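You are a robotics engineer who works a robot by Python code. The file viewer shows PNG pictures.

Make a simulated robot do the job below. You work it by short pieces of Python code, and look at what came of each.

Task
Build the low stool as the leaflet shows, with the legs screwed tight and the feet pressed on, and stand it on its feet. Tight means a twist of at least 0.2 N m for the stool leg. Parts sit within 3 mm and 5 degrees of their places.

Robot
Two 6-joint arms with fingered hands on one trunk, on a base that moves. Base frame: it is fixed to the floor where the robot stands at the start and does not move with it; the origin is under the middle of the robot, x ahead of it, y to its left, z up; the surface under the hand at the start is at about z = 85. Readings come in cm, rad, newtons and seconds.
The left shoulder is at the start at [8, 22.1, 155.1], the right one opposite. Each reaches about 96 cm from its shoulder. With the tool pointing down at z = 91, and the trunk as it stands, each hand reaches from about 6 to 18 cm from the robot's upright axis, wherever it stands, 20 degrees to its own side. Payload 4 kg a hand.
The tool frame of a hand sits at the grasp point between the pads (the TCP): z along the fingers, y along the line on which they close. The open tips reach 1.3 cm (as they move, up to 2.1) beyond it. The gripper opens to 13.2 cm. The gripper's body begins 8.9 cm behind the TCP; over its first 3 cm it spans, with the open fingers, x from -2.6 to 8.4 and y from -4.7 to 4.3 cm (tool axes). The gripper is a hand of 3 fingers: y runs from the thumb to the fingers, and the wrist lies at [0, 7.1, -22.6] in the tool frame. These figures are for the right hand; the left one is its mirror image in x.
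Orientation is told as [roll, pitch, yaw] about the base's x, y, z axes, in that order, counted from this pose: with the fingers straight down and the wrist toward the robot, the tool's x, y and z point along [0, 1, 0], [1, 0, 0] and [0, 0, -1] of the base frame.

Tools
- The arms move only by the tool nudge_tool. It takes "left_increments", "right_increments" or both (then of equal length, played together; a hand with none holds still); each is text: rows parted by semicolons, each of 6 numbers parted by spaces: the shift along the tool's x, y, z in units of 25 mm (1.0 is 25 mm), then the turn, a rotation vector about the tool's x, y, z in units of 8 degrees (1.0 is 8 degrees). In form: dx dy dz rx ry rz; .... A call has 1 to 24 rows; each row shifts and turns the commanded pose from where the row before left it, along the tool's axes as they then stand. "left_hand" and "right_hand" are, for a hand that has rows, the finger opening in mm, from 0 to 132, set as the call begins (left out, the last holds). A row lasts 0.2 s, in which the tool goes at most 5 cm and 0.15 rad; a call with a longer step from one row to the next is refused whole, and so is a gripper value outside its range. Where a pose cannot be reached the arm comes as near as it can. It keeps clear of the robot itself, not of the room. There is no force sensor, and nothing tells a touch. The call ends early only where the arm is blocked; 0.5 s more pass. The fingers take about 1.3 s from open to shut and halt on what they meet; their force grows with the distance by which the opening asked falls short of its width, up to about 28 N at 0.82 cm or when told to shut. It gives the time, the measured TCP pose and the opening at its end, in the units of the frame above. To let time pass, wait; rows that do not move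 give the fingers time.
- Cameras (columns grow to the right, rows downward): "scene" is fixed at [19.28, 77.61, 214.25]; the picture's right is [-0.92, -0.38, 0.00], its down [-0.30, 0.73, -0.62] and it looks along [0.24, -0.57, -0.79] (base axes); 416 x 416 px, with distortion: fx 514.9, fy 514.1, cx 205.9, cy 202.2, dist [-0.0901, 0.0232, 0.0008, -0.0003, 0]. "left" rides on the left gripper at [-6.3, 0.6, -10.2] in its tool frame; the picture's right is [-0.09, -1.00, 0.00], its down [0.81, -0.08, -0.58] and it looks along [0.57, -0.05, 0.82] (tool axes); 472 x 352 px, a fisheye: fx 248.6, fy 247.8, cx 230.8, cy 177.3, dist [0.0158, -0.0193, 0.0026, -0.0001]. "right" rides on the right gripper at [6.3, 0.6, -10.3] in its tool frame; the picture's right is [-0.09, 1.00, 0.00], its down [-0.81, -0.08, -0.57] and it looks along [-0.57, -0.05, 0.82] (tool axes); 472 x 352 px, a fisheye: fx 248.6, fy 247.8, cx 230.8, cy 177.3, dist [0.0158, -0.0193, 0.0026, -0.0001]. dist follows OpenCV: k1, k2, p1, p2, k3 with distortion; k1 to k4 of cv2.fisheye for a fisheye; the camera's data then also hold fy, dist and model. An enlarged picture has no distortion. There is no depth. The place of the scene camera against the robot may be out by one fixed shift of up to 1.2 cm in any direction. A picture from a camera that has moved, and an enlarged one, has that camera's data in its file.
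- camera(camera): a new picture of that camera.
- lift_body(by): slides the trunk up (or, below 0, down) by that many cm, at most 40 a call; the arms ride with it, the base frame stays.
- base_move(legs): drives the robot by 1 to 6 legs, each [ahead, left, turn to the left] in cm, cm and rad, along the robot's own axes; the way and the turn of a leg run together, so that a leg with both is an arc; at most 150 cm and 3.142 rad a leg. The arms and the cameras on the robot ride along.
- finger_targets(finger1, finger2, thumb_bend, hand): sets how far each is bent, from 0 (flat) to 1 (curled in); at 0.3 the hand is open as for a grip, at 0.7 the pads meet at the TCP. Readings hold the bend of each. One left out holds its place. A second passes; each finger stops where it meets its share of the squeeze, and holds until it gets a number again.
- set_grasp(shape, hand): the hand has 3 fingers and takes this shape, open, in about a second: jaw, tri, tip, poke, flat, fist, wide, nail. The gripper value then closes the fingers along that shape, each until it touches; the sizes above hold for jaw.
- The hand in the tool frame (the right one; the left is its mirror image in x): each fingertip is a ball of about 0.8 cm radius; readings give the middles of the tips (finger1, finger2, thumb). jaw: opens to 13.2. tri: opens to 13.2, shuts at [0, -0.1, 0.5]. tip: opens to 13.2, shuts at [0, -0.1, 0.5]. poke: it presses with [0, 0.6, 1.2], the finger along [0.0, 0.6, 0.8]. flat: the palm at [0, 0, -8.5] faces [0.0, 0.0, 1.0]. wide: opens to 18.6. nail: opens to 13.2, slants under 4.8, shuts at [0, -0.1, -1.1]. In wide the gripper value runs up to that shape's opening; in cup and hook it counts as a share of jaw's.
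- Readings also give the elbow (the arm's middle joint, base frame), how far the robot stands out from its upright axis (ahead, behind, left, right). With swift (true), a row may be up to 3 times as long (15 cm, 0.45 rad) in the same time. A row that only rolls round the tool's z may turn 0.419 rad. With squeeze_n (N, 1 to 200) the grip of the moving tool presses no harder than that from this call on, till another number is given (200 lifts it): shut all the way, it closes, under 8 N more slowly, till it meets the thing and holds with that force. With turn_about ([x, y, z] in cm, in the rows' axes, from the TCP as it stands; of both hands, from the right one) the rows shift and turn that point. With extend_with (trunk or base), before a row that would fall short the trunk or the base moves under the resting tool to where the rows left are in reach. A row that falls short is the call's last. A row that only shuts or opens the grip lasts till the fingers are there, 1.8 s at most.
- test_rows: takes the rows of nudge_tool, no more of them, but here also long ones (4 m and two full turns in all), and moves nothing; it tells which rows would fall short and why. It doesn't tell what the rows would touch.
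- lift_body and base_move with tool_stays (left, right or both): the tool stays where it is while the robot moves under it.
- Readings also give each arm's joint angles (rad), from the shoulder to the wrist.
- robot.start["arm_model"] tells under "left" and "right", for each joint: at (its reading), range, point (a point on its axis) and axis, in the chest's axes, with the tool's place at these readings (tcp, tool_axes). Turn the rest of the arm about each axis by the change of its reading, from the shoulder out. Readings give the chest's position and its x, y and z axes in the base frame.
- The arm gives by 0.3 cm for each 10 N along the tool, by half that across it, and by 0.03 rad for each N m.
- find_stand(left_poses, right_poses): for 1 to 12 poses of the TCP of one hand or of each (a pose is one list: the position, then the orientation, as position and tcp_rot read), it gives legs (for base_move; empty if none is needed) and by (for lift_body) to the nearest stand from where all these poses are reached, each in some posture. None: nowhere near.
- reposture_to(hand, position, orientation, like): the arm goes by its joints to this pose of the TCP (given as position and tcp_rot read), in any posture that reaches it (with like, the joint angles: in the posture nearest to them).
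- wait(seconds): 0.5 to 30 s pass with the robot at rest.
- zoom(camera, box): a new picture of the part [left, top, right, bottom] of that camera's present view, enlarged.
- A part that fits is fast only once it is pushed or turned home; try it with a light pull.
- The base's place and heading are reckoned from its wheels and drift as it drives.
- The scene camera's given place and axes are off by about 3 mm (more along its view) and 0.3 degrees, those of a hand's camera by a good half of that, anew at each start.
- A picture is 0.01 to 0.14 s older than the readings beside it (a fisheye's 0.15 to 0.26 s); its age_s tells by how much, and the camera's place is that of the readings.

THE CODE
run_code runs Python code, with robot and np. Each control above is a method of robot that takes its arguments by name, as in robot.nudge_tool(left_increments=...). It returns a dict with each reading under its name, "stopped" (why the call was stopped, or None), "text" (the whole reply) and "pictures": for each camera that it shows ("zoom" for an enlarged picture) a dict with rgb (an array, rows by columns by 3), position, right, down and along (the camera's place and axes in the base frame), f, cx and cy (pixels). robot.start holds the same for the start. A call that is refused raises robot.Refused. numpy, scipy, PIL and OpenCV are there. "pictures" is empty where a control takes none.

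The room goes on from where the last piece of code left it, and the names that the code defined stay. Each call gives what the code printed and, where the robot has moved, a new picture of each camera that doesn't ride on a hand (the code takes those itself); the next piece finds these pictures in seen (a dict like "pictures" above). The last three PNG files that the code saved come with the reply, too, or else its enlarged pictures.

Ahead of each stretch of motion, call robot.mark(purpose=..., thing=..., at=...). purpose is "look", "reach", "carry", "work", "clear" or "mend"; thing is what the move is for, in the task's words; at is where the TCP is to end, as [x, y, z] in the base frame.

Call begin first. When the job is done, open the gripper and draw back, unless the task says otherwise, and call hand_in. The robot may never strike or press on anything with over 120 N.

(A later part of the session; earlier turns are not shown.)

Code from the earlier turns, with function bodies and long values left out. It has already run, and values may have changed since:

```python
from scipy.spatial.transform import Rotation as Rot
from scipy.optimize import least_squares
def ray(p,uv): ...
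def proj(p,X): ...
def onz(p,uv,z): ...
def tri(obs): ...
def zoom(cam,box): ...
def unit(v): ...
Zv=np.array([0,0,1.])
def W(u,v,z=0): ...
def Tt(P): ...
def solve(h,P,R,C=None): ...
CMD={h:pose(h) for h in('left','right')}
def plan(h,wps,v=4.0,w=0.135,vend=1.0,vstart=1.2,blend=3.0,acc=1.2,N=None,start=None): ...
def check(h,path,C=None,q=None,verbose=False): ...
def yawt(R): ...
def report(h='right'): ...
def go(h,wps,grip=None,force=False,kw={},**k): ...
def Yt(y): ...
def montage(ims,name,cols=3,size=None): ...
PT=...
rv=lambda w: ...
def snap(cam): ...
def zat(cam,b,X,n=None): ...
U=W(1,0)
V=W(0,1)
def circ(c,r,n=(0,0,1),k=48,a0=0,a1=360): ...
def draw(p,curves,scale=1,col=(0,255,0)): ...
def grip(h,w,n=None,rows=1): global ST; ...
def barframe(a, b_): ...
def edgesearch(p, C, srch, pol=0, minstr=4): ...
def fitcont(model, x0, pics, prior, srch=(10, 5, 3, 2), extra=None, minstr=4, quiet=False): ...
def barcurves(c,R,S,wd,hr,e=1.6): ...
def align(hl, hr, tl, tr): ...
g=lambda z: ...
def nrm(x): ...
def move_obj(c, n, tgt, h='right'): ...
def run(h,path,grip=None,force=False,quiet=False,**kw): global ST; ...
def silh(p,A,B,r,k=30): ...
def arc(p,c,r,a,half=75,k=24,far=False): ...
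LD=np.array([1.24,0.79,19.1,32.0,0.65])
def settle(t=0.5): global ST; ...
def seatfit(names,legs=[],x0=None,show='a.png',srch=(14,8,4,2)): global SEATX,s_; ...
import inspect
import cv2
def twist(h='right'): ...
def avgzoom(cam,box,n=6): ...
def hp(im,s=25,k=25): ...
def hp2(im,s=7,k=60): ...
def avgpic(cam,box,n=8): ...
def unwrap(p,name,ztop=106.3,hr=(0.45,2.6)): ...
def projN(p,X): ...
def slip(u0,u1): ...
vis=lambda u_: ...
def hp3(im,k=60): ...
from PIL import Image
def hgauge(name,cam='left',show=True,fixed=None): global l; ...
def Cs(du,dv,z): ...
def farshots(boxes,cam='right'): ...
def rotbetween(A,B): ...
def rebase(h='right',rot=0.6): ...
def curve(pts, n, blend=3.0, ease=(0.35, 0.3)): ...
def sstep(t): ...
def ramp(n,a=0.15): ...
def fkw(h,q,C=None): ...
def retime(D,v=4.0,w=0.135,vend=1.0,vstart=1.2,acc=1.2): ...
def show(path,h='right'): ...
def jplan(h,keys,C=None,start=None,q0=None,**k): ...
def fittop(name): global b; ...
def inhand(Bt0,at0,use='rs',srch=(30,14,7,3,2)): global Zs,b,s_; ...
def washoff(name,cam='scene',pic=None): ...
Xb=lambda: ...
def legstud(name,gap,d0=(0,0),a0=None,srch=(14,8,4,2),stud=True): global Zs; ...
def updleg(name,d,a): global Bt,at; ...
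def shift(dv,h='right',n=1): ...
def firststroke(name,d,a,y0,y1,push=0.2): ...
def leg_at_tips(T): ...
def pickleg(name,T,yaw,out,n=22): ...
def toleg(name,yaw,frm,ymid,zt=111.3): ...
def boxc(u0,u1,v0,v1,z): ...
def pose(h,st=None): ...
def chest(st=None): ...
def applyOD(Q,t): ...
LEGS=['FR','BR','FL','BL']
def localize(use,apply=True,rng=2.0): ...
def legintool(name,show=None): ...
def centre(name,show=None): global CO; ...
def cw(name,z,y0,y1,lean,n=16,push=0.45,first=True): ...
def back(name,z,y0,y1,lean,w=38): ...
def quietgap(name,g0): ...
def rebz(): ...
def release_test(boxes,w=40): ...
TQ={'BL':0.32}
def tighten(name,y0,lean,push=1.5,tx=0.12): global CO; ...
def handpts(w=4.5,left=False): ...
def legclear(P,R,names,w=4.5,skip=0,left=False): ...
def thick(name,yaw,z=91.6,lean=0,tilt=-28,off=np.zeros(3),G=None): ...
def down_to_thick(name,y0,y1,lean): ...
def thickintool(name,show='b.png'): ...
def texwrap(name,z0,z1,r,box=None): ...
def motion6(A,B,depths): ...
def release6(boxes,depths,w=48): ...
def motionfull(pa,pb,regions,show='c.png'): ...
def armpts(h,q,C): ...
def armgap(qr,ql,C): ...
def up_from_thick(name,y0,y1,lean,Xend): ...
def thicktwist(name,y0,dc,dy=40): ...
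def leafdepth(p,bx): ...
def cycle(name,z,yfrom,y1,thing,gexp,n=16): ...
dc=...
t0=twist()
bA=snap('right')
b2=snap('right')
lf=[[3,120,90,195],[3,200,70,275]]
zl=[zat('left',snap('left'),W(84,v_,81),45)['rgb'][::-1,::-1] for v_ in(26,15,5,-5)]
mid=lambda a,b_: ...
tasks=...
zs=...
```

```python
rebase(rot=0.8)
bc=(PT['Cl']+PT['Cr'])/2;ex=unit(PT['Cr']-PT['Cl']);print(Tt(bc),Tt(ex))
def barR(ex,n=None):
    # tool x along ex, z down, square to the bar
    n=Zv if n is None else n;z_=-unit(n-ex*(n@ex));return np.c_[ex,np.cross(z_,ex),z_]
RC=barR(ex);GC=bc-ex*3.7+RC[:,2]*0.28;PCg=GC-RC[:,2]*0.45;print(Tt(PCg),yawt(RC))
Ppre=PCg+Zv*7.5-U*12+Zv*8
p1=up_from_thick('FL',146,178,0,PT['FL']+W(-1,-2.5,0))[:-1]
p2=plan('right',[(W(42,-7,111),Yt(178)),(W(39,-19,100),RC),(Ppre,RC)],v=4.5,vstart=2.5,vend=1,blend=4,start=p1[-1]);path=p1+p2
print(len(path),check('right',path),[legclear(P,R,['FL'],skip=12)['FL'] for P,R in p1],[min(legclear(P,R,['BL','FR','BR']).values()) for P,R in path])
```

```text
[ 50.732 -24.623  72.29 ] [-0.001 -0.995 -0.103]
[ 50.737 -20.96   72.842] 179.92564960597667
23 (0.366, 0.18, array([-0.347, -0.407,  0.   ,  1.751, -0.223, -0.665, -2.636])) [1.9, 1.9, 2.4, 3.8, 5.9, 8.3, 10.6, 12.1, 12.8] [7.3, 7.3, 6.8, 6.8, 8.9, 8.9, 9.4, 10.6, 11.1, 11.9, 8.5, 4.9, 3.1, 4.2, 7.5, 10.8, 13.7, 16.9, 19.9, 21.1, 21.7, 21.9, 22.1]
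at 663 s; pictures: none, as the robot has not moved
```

```python
robot.mark(purpose='reach',thing='long black bar 1',at=list(PCg))
run('right',path,grip=46,swift=True)
ST=robot.base_move(legs=[[12,0,0]],tool_stays='left');print(ST['stopped'])
ST=robot.lift_body(by=-8,tool_stays='left');print(ST['stopped']);settle();rebase('right',1);rebase('left',1);report();report('left')
seatfit([],LEGS,show='b.png')
b=snap('right');Image.fromarray(cv2.resize(g(b),None,fx=2,fy=2)).save('c.png')
```

```text
right t=669.0 tab [ 38.679 -20.737  88.12 ] yaw_t 179.9 err [-0.058  0.223 -0.222] [ 0.003  0.001 -0.001] w 4.52 chest z 157.99 stopped: None
None
None
right t=674.5 tab [ 50.407 -20.828  80.2  ] yaw_t 179.8 err [0. 0. 0.] [-0. -0. -0.] w 4.52 chest z 150.34 stopped: None
left t=674.5 tab [34.472 45.302 90.53 ] yaw_t -152.6 err [0. 0. 0.] [-0. -0.  0.] w 13.17 chest z 150.34 stopped: None
fit {0: (60, 0.24), 1: (60, 0.27), 2: (60, 0.49), 3: (60, 0.25)}
seat [-0.442  0.162  0.   ] 0.93
at 674 s; pictures: scene, b.png, c.png
```

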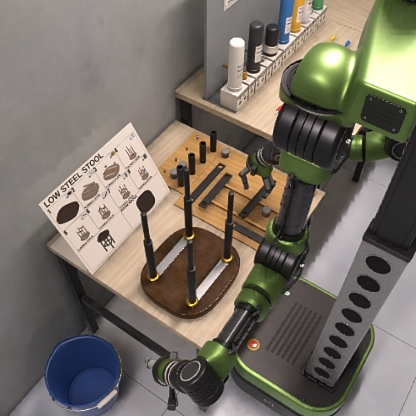

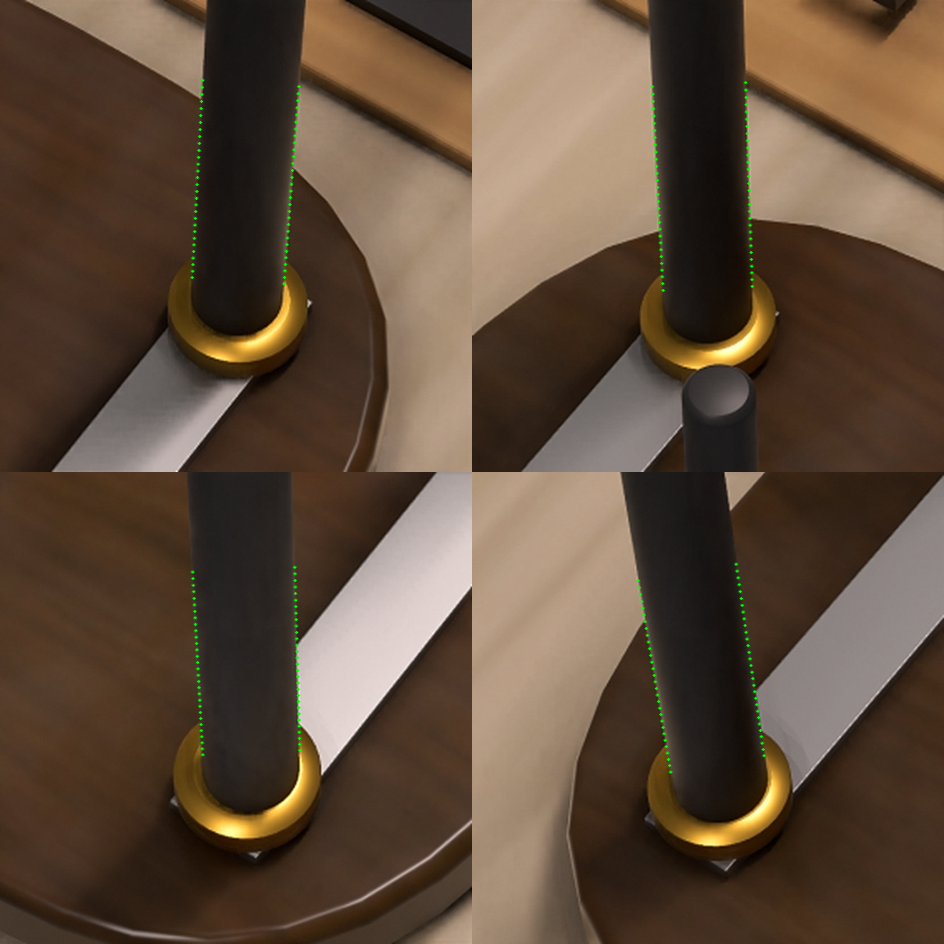

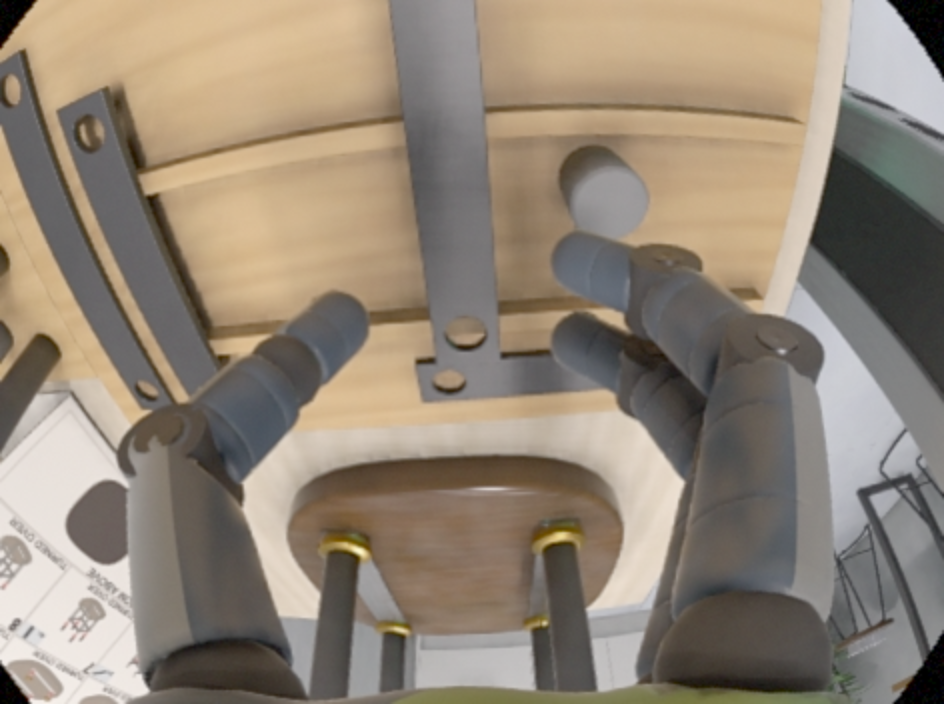

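```python
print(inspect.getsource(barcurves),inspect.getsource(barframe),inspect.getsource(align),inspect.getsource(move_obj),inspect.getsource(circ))
b=snap('right');names=['Cl','Db','Br','Ar'];pics=[zat('right',b,PT[n]) for n in names]+[zat('right',b,PT[n]+[0,0,2]) for n in('FR','BR')]+[zat('right',b,PT['f1'])]
montage([draw(dict(p,rgb=g(p)),[circ(PT[n],0.92,Zv,40)] if n not in LEGS else silh(p,PT[n]-[0,0,1],PT[n]+[0,0,8],LD[0],30)) for p,n in zip(pics,names+['FR','BR','f1'])],'a.png',size=400,cols=4)
```

```text
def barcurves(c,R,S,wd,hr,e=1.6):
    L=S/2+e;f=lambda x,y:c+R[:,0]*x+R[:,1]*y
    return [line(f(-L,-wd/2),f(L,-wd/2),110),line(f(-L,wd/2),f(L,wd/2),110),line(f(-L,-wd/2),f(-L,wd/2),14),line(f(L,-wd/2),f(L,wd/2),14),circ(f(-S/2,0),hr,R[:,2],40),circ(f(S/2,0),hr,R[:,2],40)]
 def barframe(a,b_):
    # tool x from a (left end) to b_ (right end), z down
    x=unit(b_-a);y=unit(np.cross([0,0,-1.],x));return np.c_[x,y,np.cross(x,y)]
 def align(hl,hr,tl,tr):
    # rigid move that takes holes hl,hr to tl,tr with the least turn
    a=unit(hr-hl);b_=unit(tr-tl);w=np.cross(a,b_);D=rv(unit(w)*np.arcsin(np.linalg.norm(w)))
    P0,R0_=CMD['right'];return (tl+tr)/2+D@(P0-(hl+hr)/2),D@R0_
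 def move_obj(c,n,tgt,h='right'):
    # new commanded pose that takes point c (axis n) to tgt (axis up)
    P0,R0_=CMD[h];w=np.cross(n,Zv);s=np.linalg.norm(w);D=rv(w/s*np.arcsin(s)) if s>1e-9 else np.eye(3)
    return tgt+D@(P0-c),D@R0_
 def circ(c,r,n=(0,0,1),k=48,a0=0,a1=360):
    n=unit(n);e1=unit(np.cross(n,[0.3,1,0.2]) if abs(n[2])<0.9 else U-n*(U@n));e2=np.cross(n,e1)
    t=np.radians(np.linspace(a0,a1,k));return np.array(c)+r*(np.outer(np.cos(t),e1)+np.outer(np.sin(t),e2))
at 674 s; pictures: a.png
```

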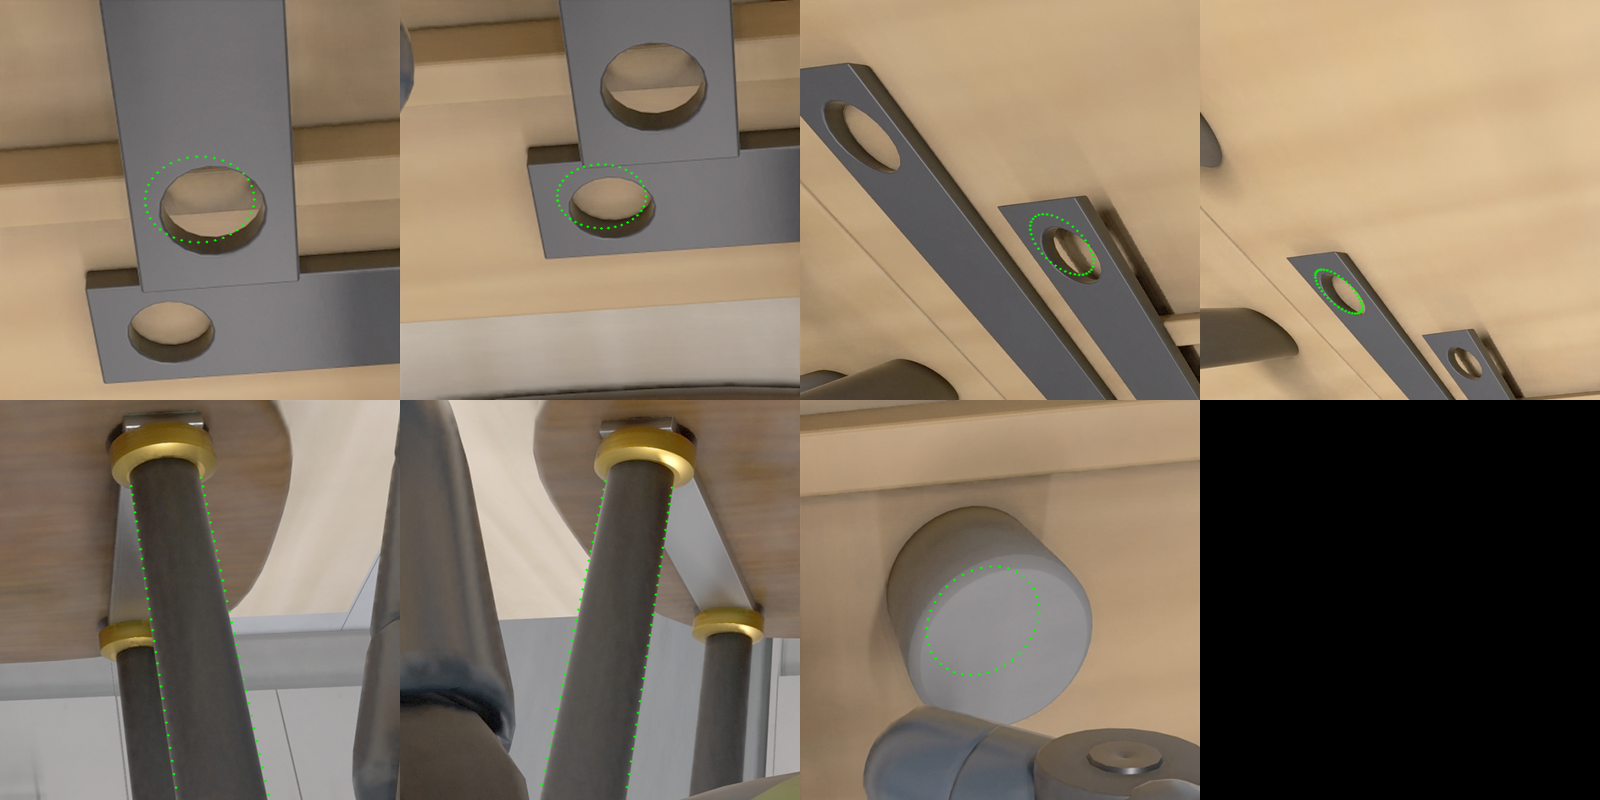

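```python
def fitbar(pics,c0,R0_,S,dims=(2.9,0.93,1.55),free=False,srch=(24,12,6,3,2),pz=0.1,shifts=False,show='a.png',prot=(.02,.02,.03),top=True):
    # c0: middle of the face that the cameras see; R0_: x along the bar, z normal
    def get(x): return c0+x[:3],R0_@rv(x[3:6]),np.array(dims)+(x[6:9] if free else 0)
    def model(x,k):
        c,R,d_=get(x);sh=x[9:12] if shifts and pics[k]['position'][2]>150 else 0
        return barcurves(c+sh,R,S,*d_)
    x=fitcont(model,np.zeros(12),pics,np.array([.4,.4,pz,*prot,.05,.05,.1,.1,.1,.05]),srch=srch,minstr=3)
    if show: montage([draw(dict(p,rgb=g(p)),model(x,k),472/p['rgb'].shape[0]) for k,p in enumerate(pics)],show,size=472,cols=min(len(pics),3))
    c,R,d_=get(x);print('bar',Tt(c),'x',Tt(R[:,0]),'n',Tt(R[:,2]),'dims',d_,'scene shift',Tt(x[9:12]));return c,R,d_
s_=snap('scene')
pics=[zat('right',b,PT['Cl']),zat('right',b,bc+U*0,120),zat('right',b,bc+ex*4,120),zat('scene',s_,bc,70)]
cC,RCm,dC=fitbar(pics,bc+W(-0.2,0.2,0),RC,19.03,free=True,shifts=True,srch=(12,6,3,2))
def fitcap(pics,T0,srch=(30,14,6,3),pz=0.1,show='b.png',r=None):
    def model(x,k):
        p=pics[k];T=T0+x[:3];r_=(r or 1.55)+x[3]
        return [circ(T,r_-0.2+x[4],Zv,50)]+silh(p,T-Zv*2.3,T-Zv*0.4,r_,20)+[arc(p,T-Zv*(2.7+x[5]),r_,Zv,60,20)]
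    x=fitcont(model,np.zeros(6),pics,np.array([.4,.4,pz,.03,.05,.1]),srch=srch,minstr=2)
    if show: montage([draw(dict(p,rgb=g(p)),model(x,k),472/p['rgb'].shape[0]) for k,p in enumerate(pics)],show,size=472,cols=len(pics))
    print('cap',Tt(T0+x[:3]),x[3:]);return T0+x[:3]
F1=fitcap([zat('right',b,PT['f1'])],PT['f1']+W(-0.25,0.25,0.1))
```

```text
fit {0: (110, 0.22), 1: (92, 0.23), 2: (93, 0.24), 3: (249, 0.09)}
bar [ 50.507 -23.668  71.54 ] x [-0.008 -0.996 -0.094] n [-0.003  0.094 -0.996] dims [2.957 0.965 1.664] scene shift [-0.328 -0.067  1.864]
fit {0: (103, 0.41)}
cap [ 44.796 -20.449  73.334] [-0.058  0.227 -0.085]
at 674 s; pictures: a.png, b.png
```

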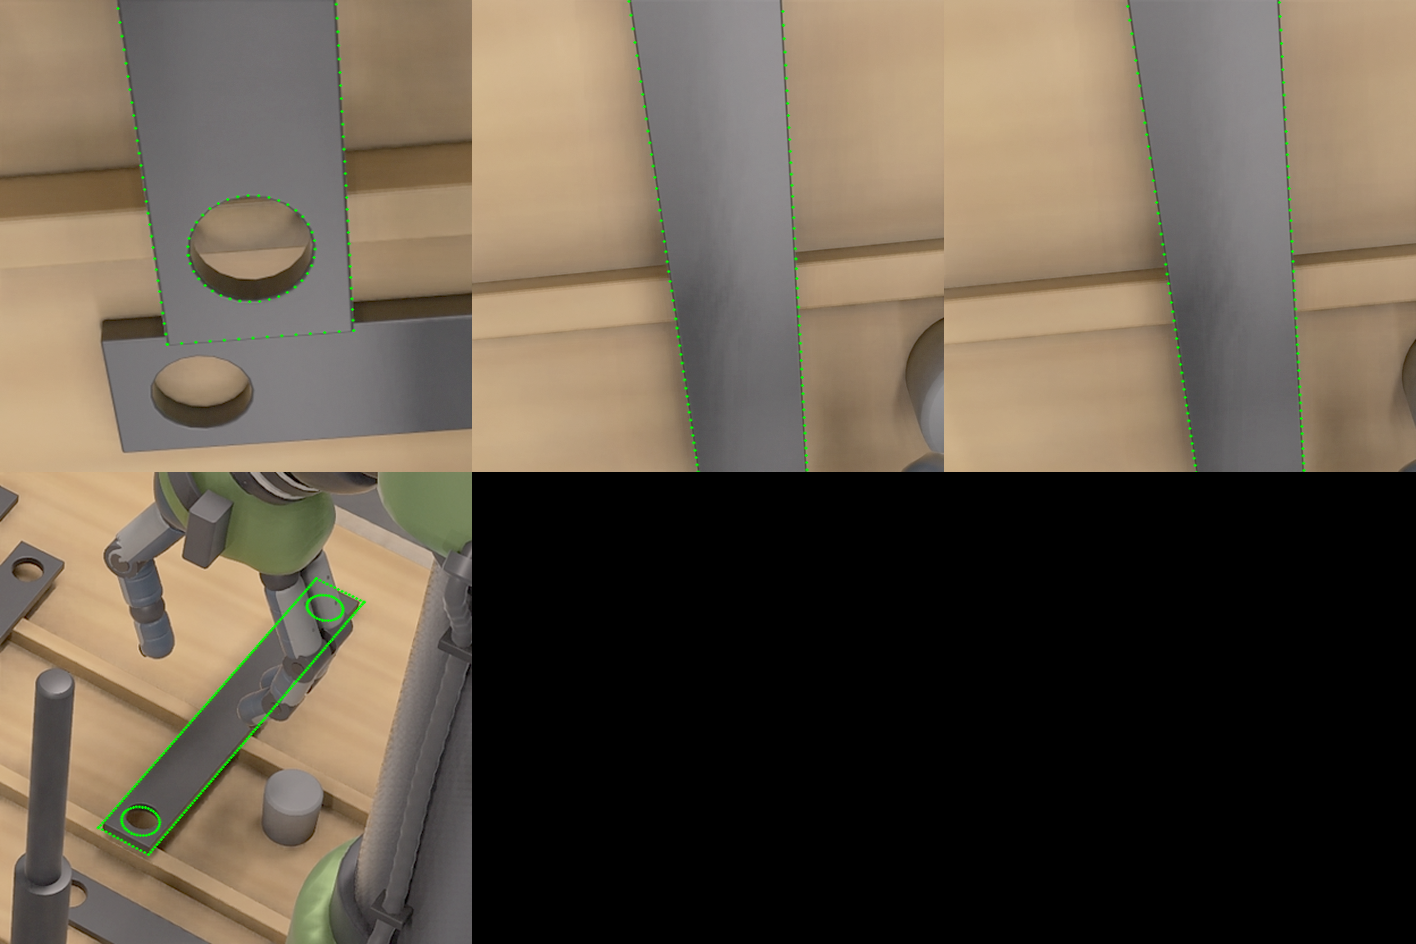

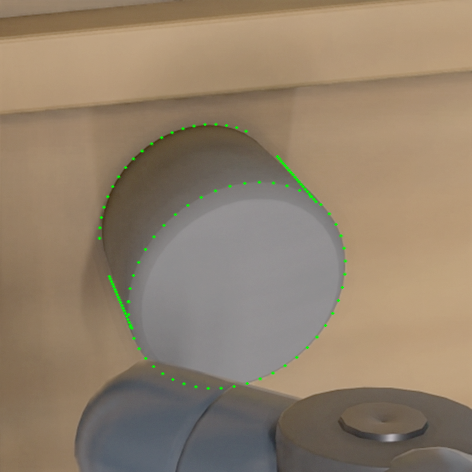

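```python
def fitcont(model,x0,pics,prior,srch=(10,5,3,2),extra=None,minstr=4,quiet=False,wgt=0.4):
    x=np.array(x0,float);x00=x.copy()
    for sr in srch:
        E=[]
        for k,p in enumerate(pics):
            for j,C in enumerate(model(x,k)):
                i,e,n,st=edgesearch(p,C,sr,minstr=minstr)
                if len(i):E.append((k,j,i,e,n))
        c=max(0.5,sr/5)
        def raw(x_):
            cs=[model(x_,k) for k in range(len(pics))]
            return np.concatenate([((np.atleast_2d(proj(pics[k],cs[k][j][i]))-e)*n).sum(1) for k,j,i,e,n in E])
        def f(x_):
            r=raw(x_);return np.r_[wgt*np.sign(r)*c*np.sqrt(np.log1p((r/c)**2)),(x_-x00)/prior,extra(x_) if extra else []]
        x=least_squares(f,x,x_scale=prior).x
    r=raw(x);k0=0;info={}
    for k,j,i,e,n in E: info.setdefault(k,[]).extend(np.abs(r[k0:k0+len(i)]));k0+=len(i)
    if not quiet:print('fit',{k:(len(v),round(float(np.median(v)),2)) for k,v in info.items()})
    return x
pics=[zat('right',b,PT['Cl']),zat('right',b,bc+U*0,120),zat('right',b,bc+ex*7,100)]
cC,RCm,dC=fitbar(pics,bc+W(-0.2,0.2,0),RC,19.03,dims=(2.85,0.93,1.6),free=True,srch=(12,6,3,2),prot=(.005,.005,.03),pz=0.08)
def fitcap(pics,T0,srch=(30,14,6,3),pz=0.1,show='b.png',r=1.52,h=2.75):
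    def model(x,k):
        p=pics[k];T=T0+x[:3];r_=r+x[3]
        return [circ(T,r_-0.17+x[4],Zv,50)]+silh(p,T-Zv*2.3,T-Zv*0.4,r_,20)+[arc(p,T-Zv*(h+x[5]),r_,Zv,60,20),arc(p,T-Zv*0.17,r_,-Zv,60,20)[:0]]
    x=fitcont(lambda x,k:model(x,k)[:-1],np.zeros(6),pics,np.array([.4,.4,pz,.03,.02,.1]),srch=srch,minstr=2)
    if show: montage([draw(dict(p,rgb=g(p)),model(x,k)[:-1],472/p['rgb'].shape[0]) for k,p in enumerate(pics)],show,size=472,cols=len(pics))
    print('cap',Tt(T0+x[:3]),x[3:]);return T0+x[:3]
F1=fitcap([zat('right',b,PT['f1'])],W(44.75,-20.4,73.45),srch=(8,5,3))
F1s=fitcap([zat('scene',s_,PT['f1'],24)],W(45.0,-20.7,73.4),srch=(20,8,5,3),show='c.png')
```

```text
fit {0: (108, 0.25), 1: (89, 0.24), 2: (73, 0.02)}
bar [ 50.469 -24.322  72.278] x [-0.008 -0.995 -0.103] n [-0.     0.103 -0.995] dims [2.825 0.917 1.575] scene shift [0. 0. 0.]
fit {0: (106, 0.39)}
cap [ 44.77  -20.411  73.454] [0.007 0.016 0.004]
fit {0: (108, 0.58)}
cap [ 45.075 -20.948  73.412] [-0.013  0.016  0.056]
at 674 s; pictures: a.png, b.png, c.png
```

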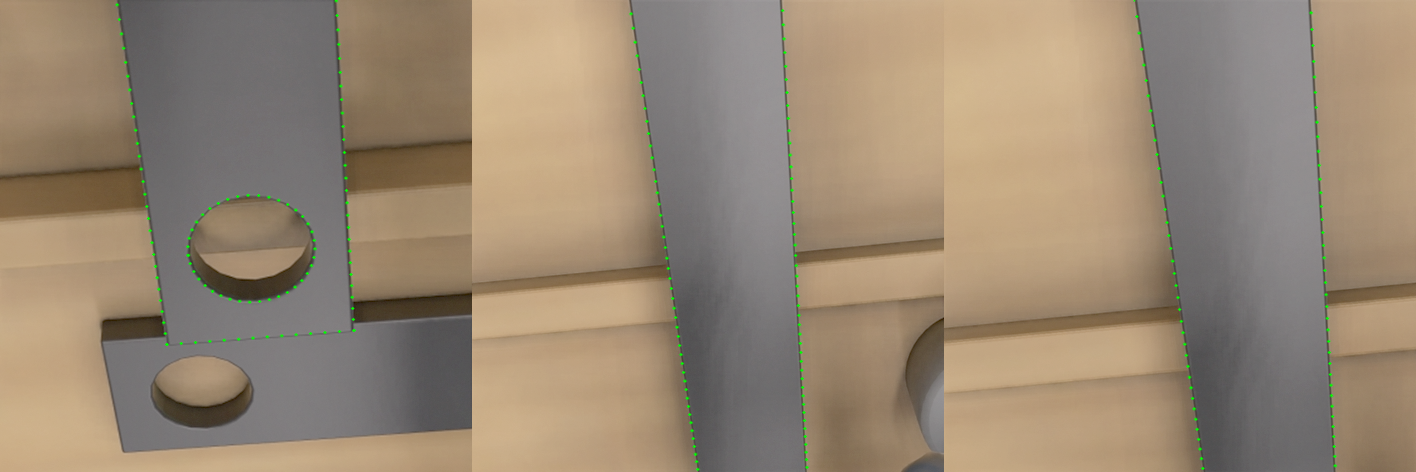

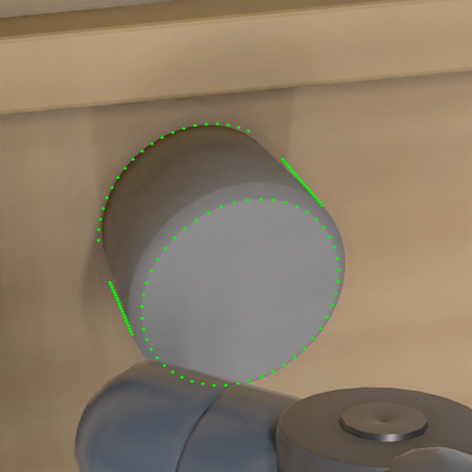

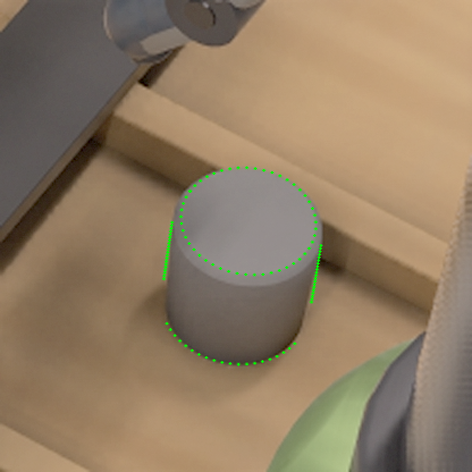

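```python
def shiftOD(at_,off,th):
    # the world point at_ shows up at at_+off in the present readings, turned by th
    Q=rv([0,0,-th]);t=at_-Q@(at_+off);applyOD(Q,t);return lambda X:Q@X+t,Q
fx,Q=shiftOD(W(50.7,-22,0),W(-0.27,0.33,0),-0.006)
cC=fx(cC);RCm=Q@RCm;PT['f1']=fx(F1);print(Tt(cC),Tt(PT['f1']))
BD=(2.83,0.92,1.58)
RC=barR(RCm[:,0]);GC=cC-RC[:,0]*3.75+RC[:,2]*0.28;PCg=GC-RC[:,2]*0.45-RC[:,1]*0.1
go('right',[(PCg+Zv*3.0,RC),(PCg+Zv*0.0,RC)],v=2.2,vend=0.5,blend=1,grip=37);settle()
b=snap('right');s_=snap('scene');P,R=pose('right');tips=[P+R@np.array(t_) for t_ in ST['right_fingertips']];print([Tt(t_).round(2) for t_ in tips])
pics=[zat('right',b,PT['Cl']),zat('right',b,GC,120),zat('right',b,GC+RC[:,0]*3,120)]
c2,R2,_=fitbar(pics[:2],cC,RCm,19.03,dims=BD,srch=(16,8,3,2),prot=(.005,.005,.02),pz=0.15,show=None)
print('bar mid-plane in tool',R.T@(c2-R2[:,0]*3.75+R2[:,2]*0.28-P))
montage([g(pics[1]),zat('scene',s_,GC,40)['rgb'],zat('left',snap('left'),GC,40)['rgb'][::-1,::-1]],'a.png',size=472)
```

```text
[ 50.755 -24.652  72.278] [ 45.033 -20.775  73.454]
right t=675.9 tab [ 51.054 -20.941  72.76 ] yaw_t 180.2 err [ 0.192 -0.001 -0.072] [0.003 0.003 0.005] w 3.57 chest z 150.34 stopped: None
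[array([ 48.5 , -22.11,  72.04]), array([ 48.46, -19.71,  72.34]), array([ 53.71, -20.87,  72.38])]
fit {0: (103, 0.38), 1: (68, 0.15)}
bar [ 50.855 -24.553  72.323] x [-0.002 -0.995 -0.103] n [-0.     0.103 -0.995] dims [2.83 0.92 1.58] scene shift [0. 0. 0.]
bar mid-plane in tool [-0.101  0.189  0.344]
at 677 s; pictures: scene, a.png
```

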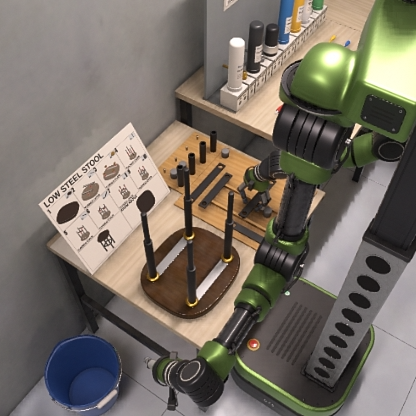

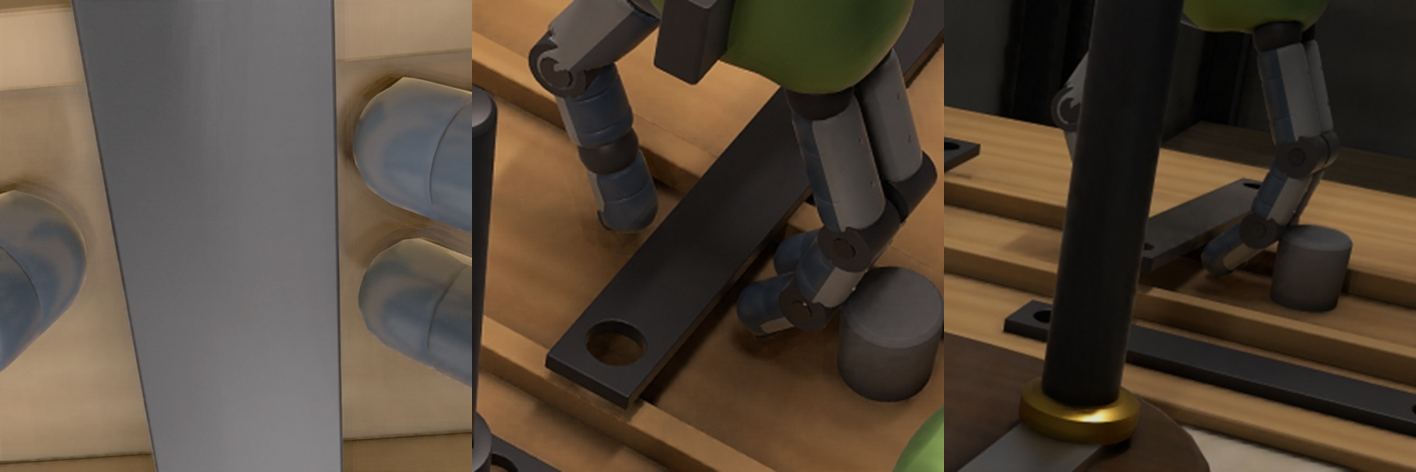

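```python
grip('right',0,22)
robot.mark(purpose='carry',thing='long black bar 1',at=list(np.r_[mid('FL','FR')[:2],94.2]))
P,R=CMD['right'];go('right',[(P+Zv*5,R)],v=1.6,vstart=0.5,vend=0.8);settle()
def barinhand(ct,Rt,S,show='a.png',scene=True,srch=(30,14,6,3,2),pz=0.15):
    global b,s_
    P,R=pose('right');c0=P+R@ct;R0_=R@Rt;b=snap('right');s_=snap('scene');e_=R0_[:,0]
    pics=[zat('right',b,c0-e_*S/2),zat('right',b,c0-e_*1.5,130),zat('right',b,c0+e_*3,100)]+([zat('scene',s_,c0,70)] if scene else [])
    c,R2,_=fitbar(pics,c0,R0_,S,dims=BD,srch=srch,prot=(.03,.04,.03),pz=pz,shifts=True,show=show)
    ct,Rt=R.T@(c-P),R.T@R2;print('ct',ct,'rot',Rot.from_matrix(Rt).as_rotvec());return ct,Rt
ct,Rt=barinhand(np.array([3.7,0.0,0.1]),np.eye(3),19.03);print(ST['right_fingertips'],ST['right_width'])
F1s=fitcap([zat('scene',s_,PT['f1'],24)],W(45.0,-20.9,73.4),srch=(20,8,5,3),show=None)
```

```text
right t=678.0 tab [ 50.868 -20.981  72.62 ] yaw_t 180.2 err [ 0.007 -0.042 -0.212] [0.003 0.001 0.005] w 1.26 chest z 150.34 stopped: None
[[1.19, 0.42, 0.06], [-1.16, 0.56, 0.17], [0.06, -0.32, -0.25]] [0.72, 0.72, 0.85]
right t=679.4 tab [ 50.942 -20.853  77.88 ] yaw_t 180.2 err [0.081 0.087 0.048] [0.003 0.001 0.005] w 0.15 chest z 150.34 stopped: None
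fit {0: (15, 0.3), 1: (5, 0.38), 2: (6, 0.87), 3: (123, 0.63)}
bar [ 50.69  -24.942  77.514] x [-0.002 -0.989 -0.151] n [-0.005  0.151 -0.989] dims [2.83 0.92 1.58] scene shift [ 0.047 -0.033  0.01 ]
ct [ 4.102  0.254 -0.079] rot [-0.004 -0.046  0.005]
[[1.18, 0.37, 0.32], [-1.25, 0.31, 0.32], [0.02, -0.1, -0.09]] 0.14
fit {0: (110, 0.43)}
cap [ 44.656 -20.976  73.396] [-0.013  0.015  0.057]
at 680 s; pictures: scene, a.png
```

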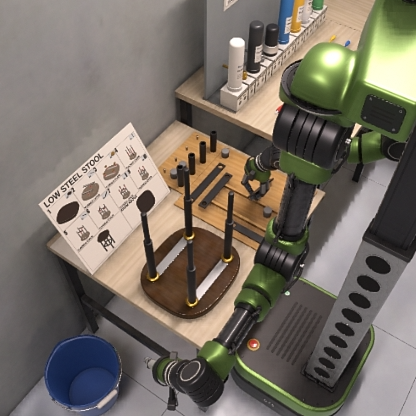

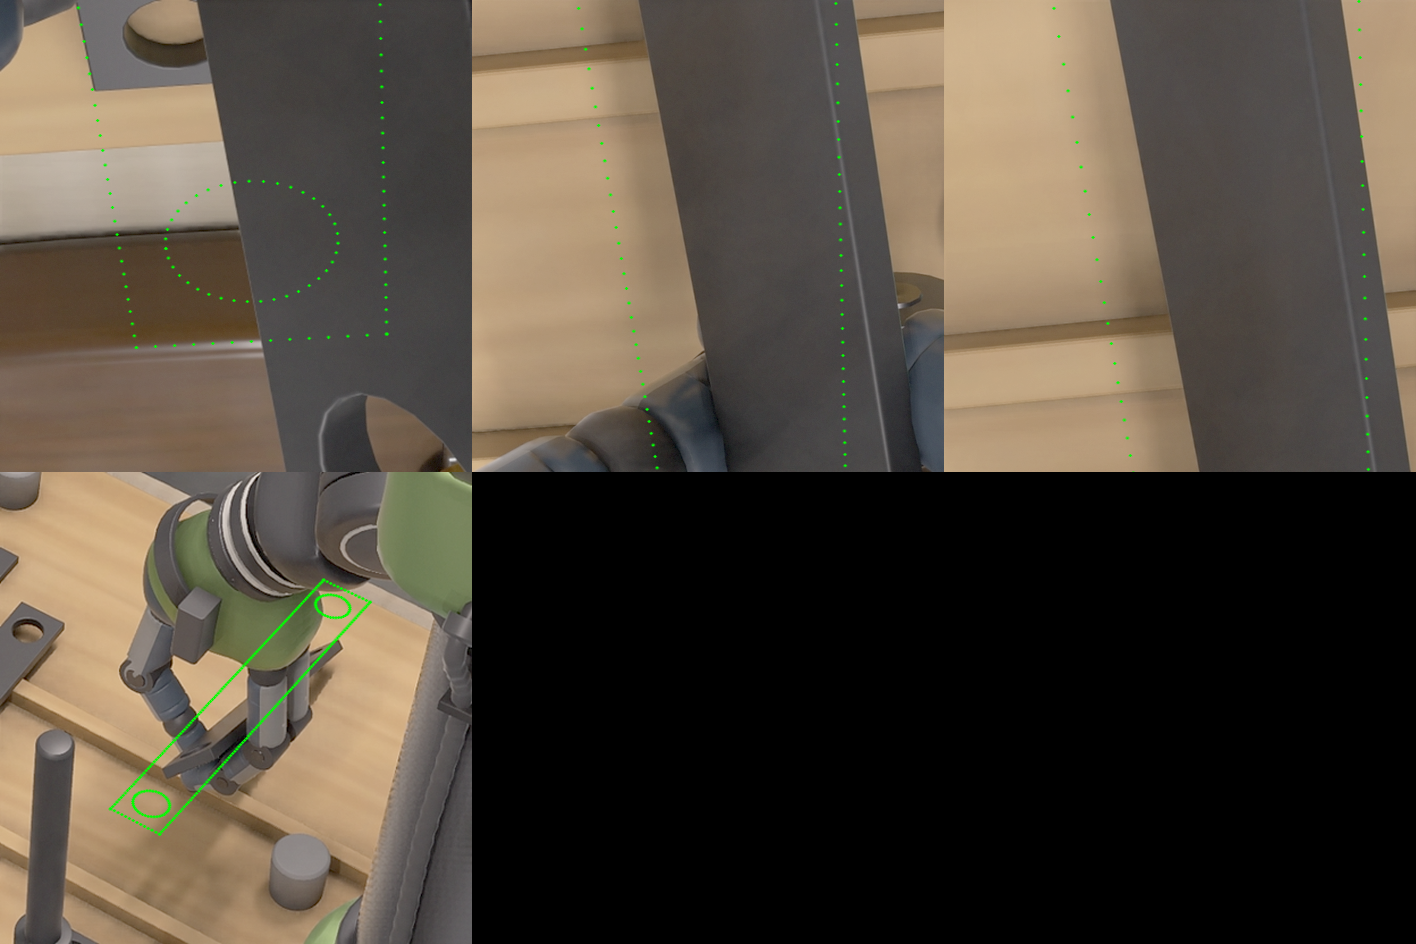

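```python
P,R=pose('right');b=snap('right');s_=snap('scene');l=snap('left')
montage([g(b),g(zat('scene',s_,P-V*2,60)),g(zat('left',l,P-V*2,70))[::-1,::-1],g(zoom('right',[170,0,330,160]))],'a.png',size=700,cols=2)
```

```text
at 680 s; pictures: a.png
```

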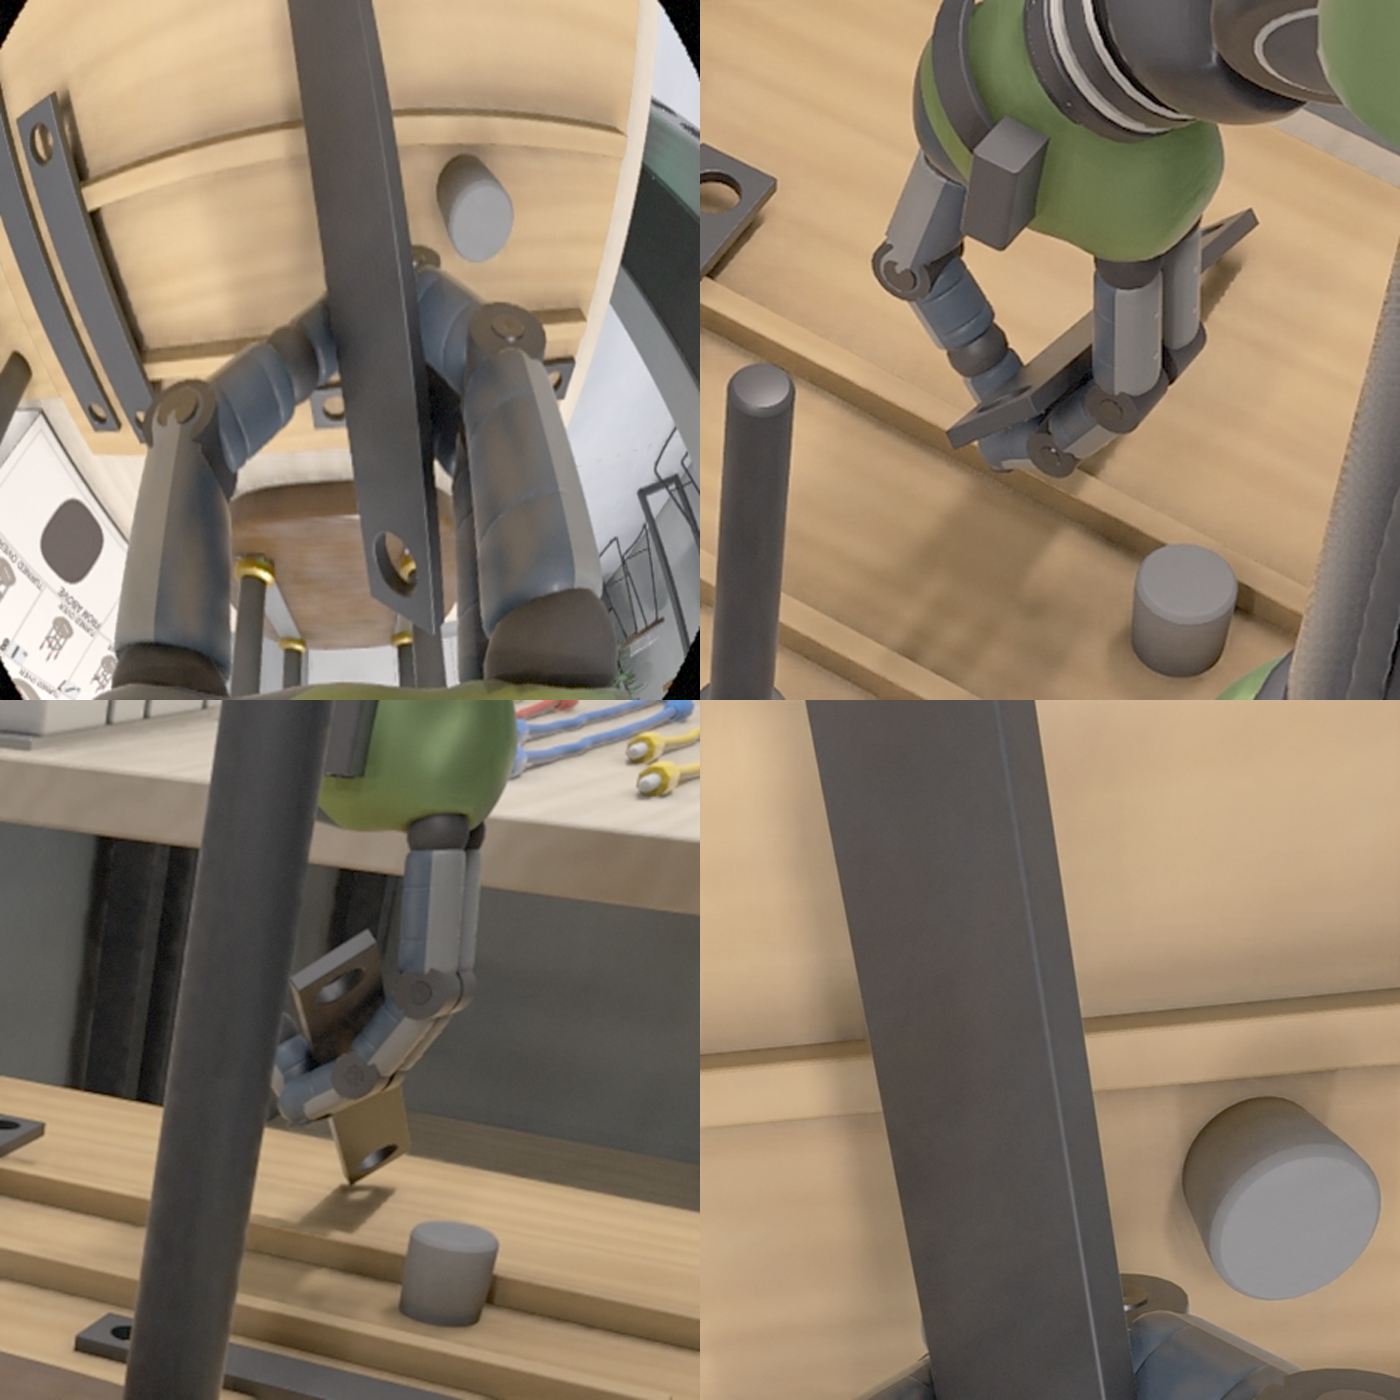

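```python
zl=zat('left',l,P-V*2,70);zs_=zat('scene',s_,P-V*2,60)
fl_=lambda x_,y_:[471-x_*472/700,471-(y_-700)*472/700]
sc=lambda x_,y_:[(x_-700)*416/700,y_*416/700]
import inspect
def tri2(obs):
    A=np.zeros((3,3));y_=np.zeros(3)
    for p,uv in obs:
        d_=ray(p,uv);Mx=np.eye(3)-np.outer(d_,d_);A+=Mx;y_+=Mx@p['position']
    return np.linalg.solve(A,y_)
hl=tri2([(zl,fl_(336,986)),(b,[396*472/700,562*352/700]),(zs_,sc(992,403))]);print(Tt(hl))
corner=onz(zl,fl_(351,1185),70.62);print(Tt(corner),Tt(onz(zs_,sc(1252,210),72.4)))
print(np.linalg.norm(corner-hl))
```

```text
[ 49.514 -16.968  82.312]
[ 52.447 -34.981  70.62 ] [ 50.448 -35.441  72.4  ]
21.673971088332795
at 680 s; pictures: 1782_zoom.png, 1783_zoom.png
```

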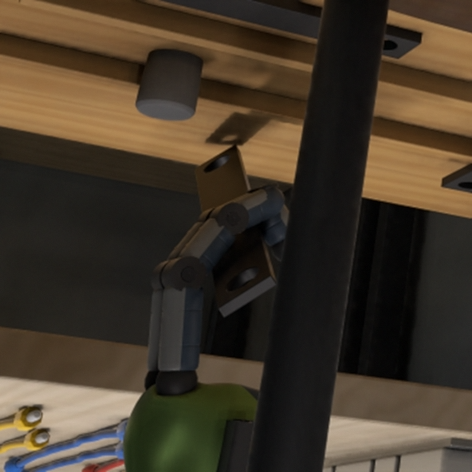

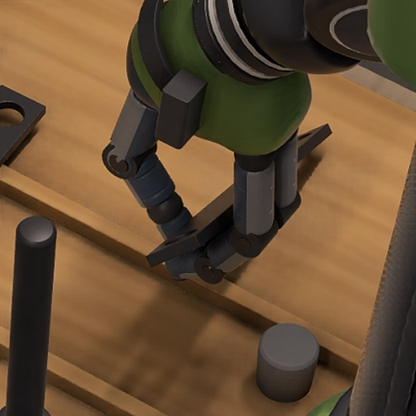

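```python
robot.mark(purpose='mend',thing='long black bar 1',at=list(W(52.8,-18.0,72.7)))
go('right',[(W(52.6,-18.1,74.8),Yt(180)),(W(52.8,-18.0,72.7),Yt(180))],v=1.2,vstart=0.5,vend=0.4,blend=1.5);settle()
P,R=pose('right');b=snap('right');s_=snap('scene');l=snap('left')
montage([g(b),g(zat('scene',s_,P-V*3,60)),g(zat('left',l,P-V*2,70))[::-1,::-1]],'a.png',size=500,cols=3)
```

```text
right t=681.6 tab [ 52.777 -18.114  72.79 ] yaw_t 180.1 err [-0.023 -0.114  0.09 ] [ 0.002 -0.002  0.001] w 0.03 chest z 150.25 stopped: None
at 682 s; pictures: scene, a.png
```

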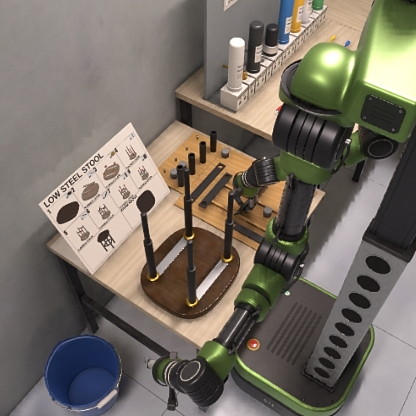

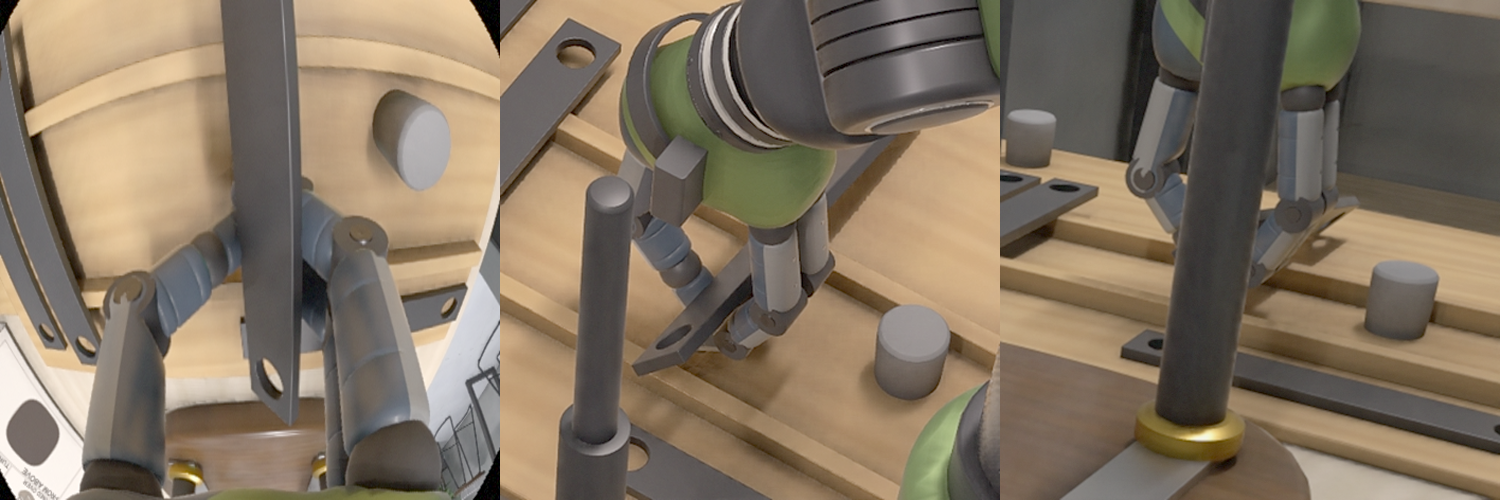

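```python
zs_=zat('scene',s_,P-V*3,60)
hl,e=tri([(b,[267*472/500,378*352/500]),(zs_,[(673-500)*416/500,335*416/500])]);print(Tt(hl),e,'middle v about',Tt(hl)[1]-9.35)
if Tt(hl)[1]-9.35>-23.4:
    grip('right',20,200);grip('right',48);settle()
    P,R=pose('right');b=snap('right');s_=snap('scene');l=snap('left')
    montage([g(b),g(zat('scene',s_,P-V*3,60)),g(zat('left',l,P-V*2,70))[::-1,::-1]],'a.png',size=500,cols=3)
```

```text
[ 51.985 -13.633  75.689] [0.02, 0.02] middle v about -22.98256814611045
right t=683.8 tab [ 52.783 -18.051  72.55 ] yaw_t 180.1 err [-0.017 -0.051 -0.15 ] [ 0.002 -0.002  0.002] w 2.05 chest z 150.25 stopped: None
[[1.17, 1.73, 0.42], [-1.2, 1.18, 0.27], [0.0, -1.37, 0.17]] [0.65, 0.68, 0.65]
right t=685.3 tab [ 52.739 -18.174  72.74 ] yaw_t 180.1 err [-0.061 -0.174  0.04 ] [ 0.002 -0.002  0.002] w 4.86 chest z 150.25 stopped: None
[[1.13, 3.18, 0.48], [-1.22, 3.2, 0.51], [0.04, -3.26, 0.43]] [0.55, 0.55, 0.56]
at 686 s; pictures: scene, a.png
```

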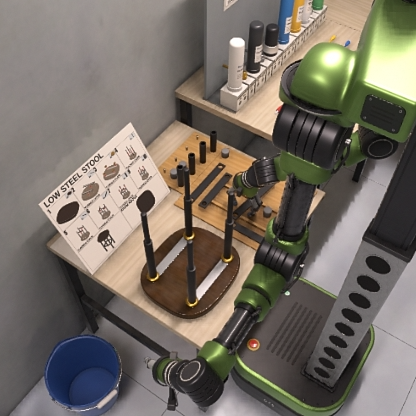

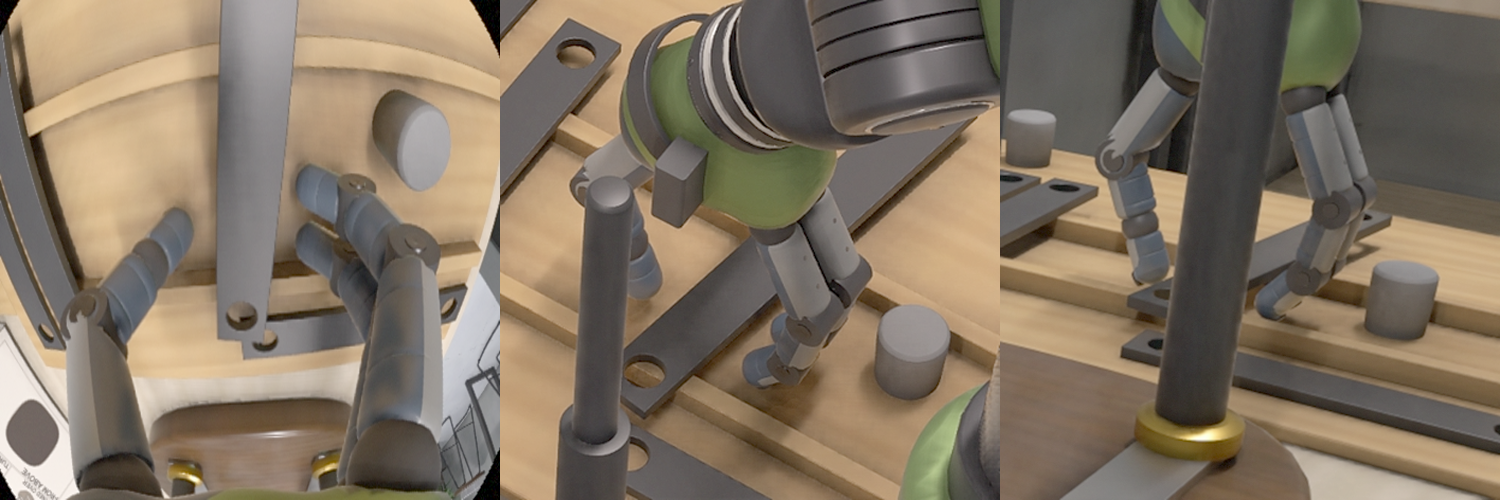

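```python
zs_=zat('scene',s_,P-V*3,60)
hl,e=tri([(b,[241*472/500,316*352/500]),(zs_,[(645-500)*416/500,371*416/500])]);print(Tt(hl),e)
m1=onz(b,[259*472/500,20*352/500],72.38);ex=unit((m1-hl)*[1,1,0]);print(Tt(m1),Tt(ex))
c0=np.r_[hl[:2],72.38]+ex*9.515
pics=[zat('right',b,hl),zat('right',b,c0-ex*3,120),zat('right',b,c0+ex*1,120),zat('scene',s_,c0,70)]
cC,RCm,dC=fitbar(pics,c0,barR(ex),19.03,dims=BD,free=True,shifts=True,srch=(20,10,5,3,2),prot=(.004,.004,.03),pz=0.15)
print('mid-plane in tool',R.T@(cC+RCm[:,2]*0.29-P))
```

```text
[ 53.184 -13.663  72.326] [0.04, 0.04]
[ 51.478 -24.725  72.38 ] [-0.153 -0.988  0.   ]
fit {0: (101, 0.35), 1: (60, 0.15), 2: (52, 0.14), 3: (255, 0.55)}
bar [ 51.749 -22.959  72.318] x [-0.151 -0.989  0.   ] n [-0. -0. -1.] dims [2.846 0.93  1.596] scene shift [ 0.015  0.071 -0.013]
mid-plane in tool [4.784 1.001 0.701]
at 686 s; pictures: a.png
```

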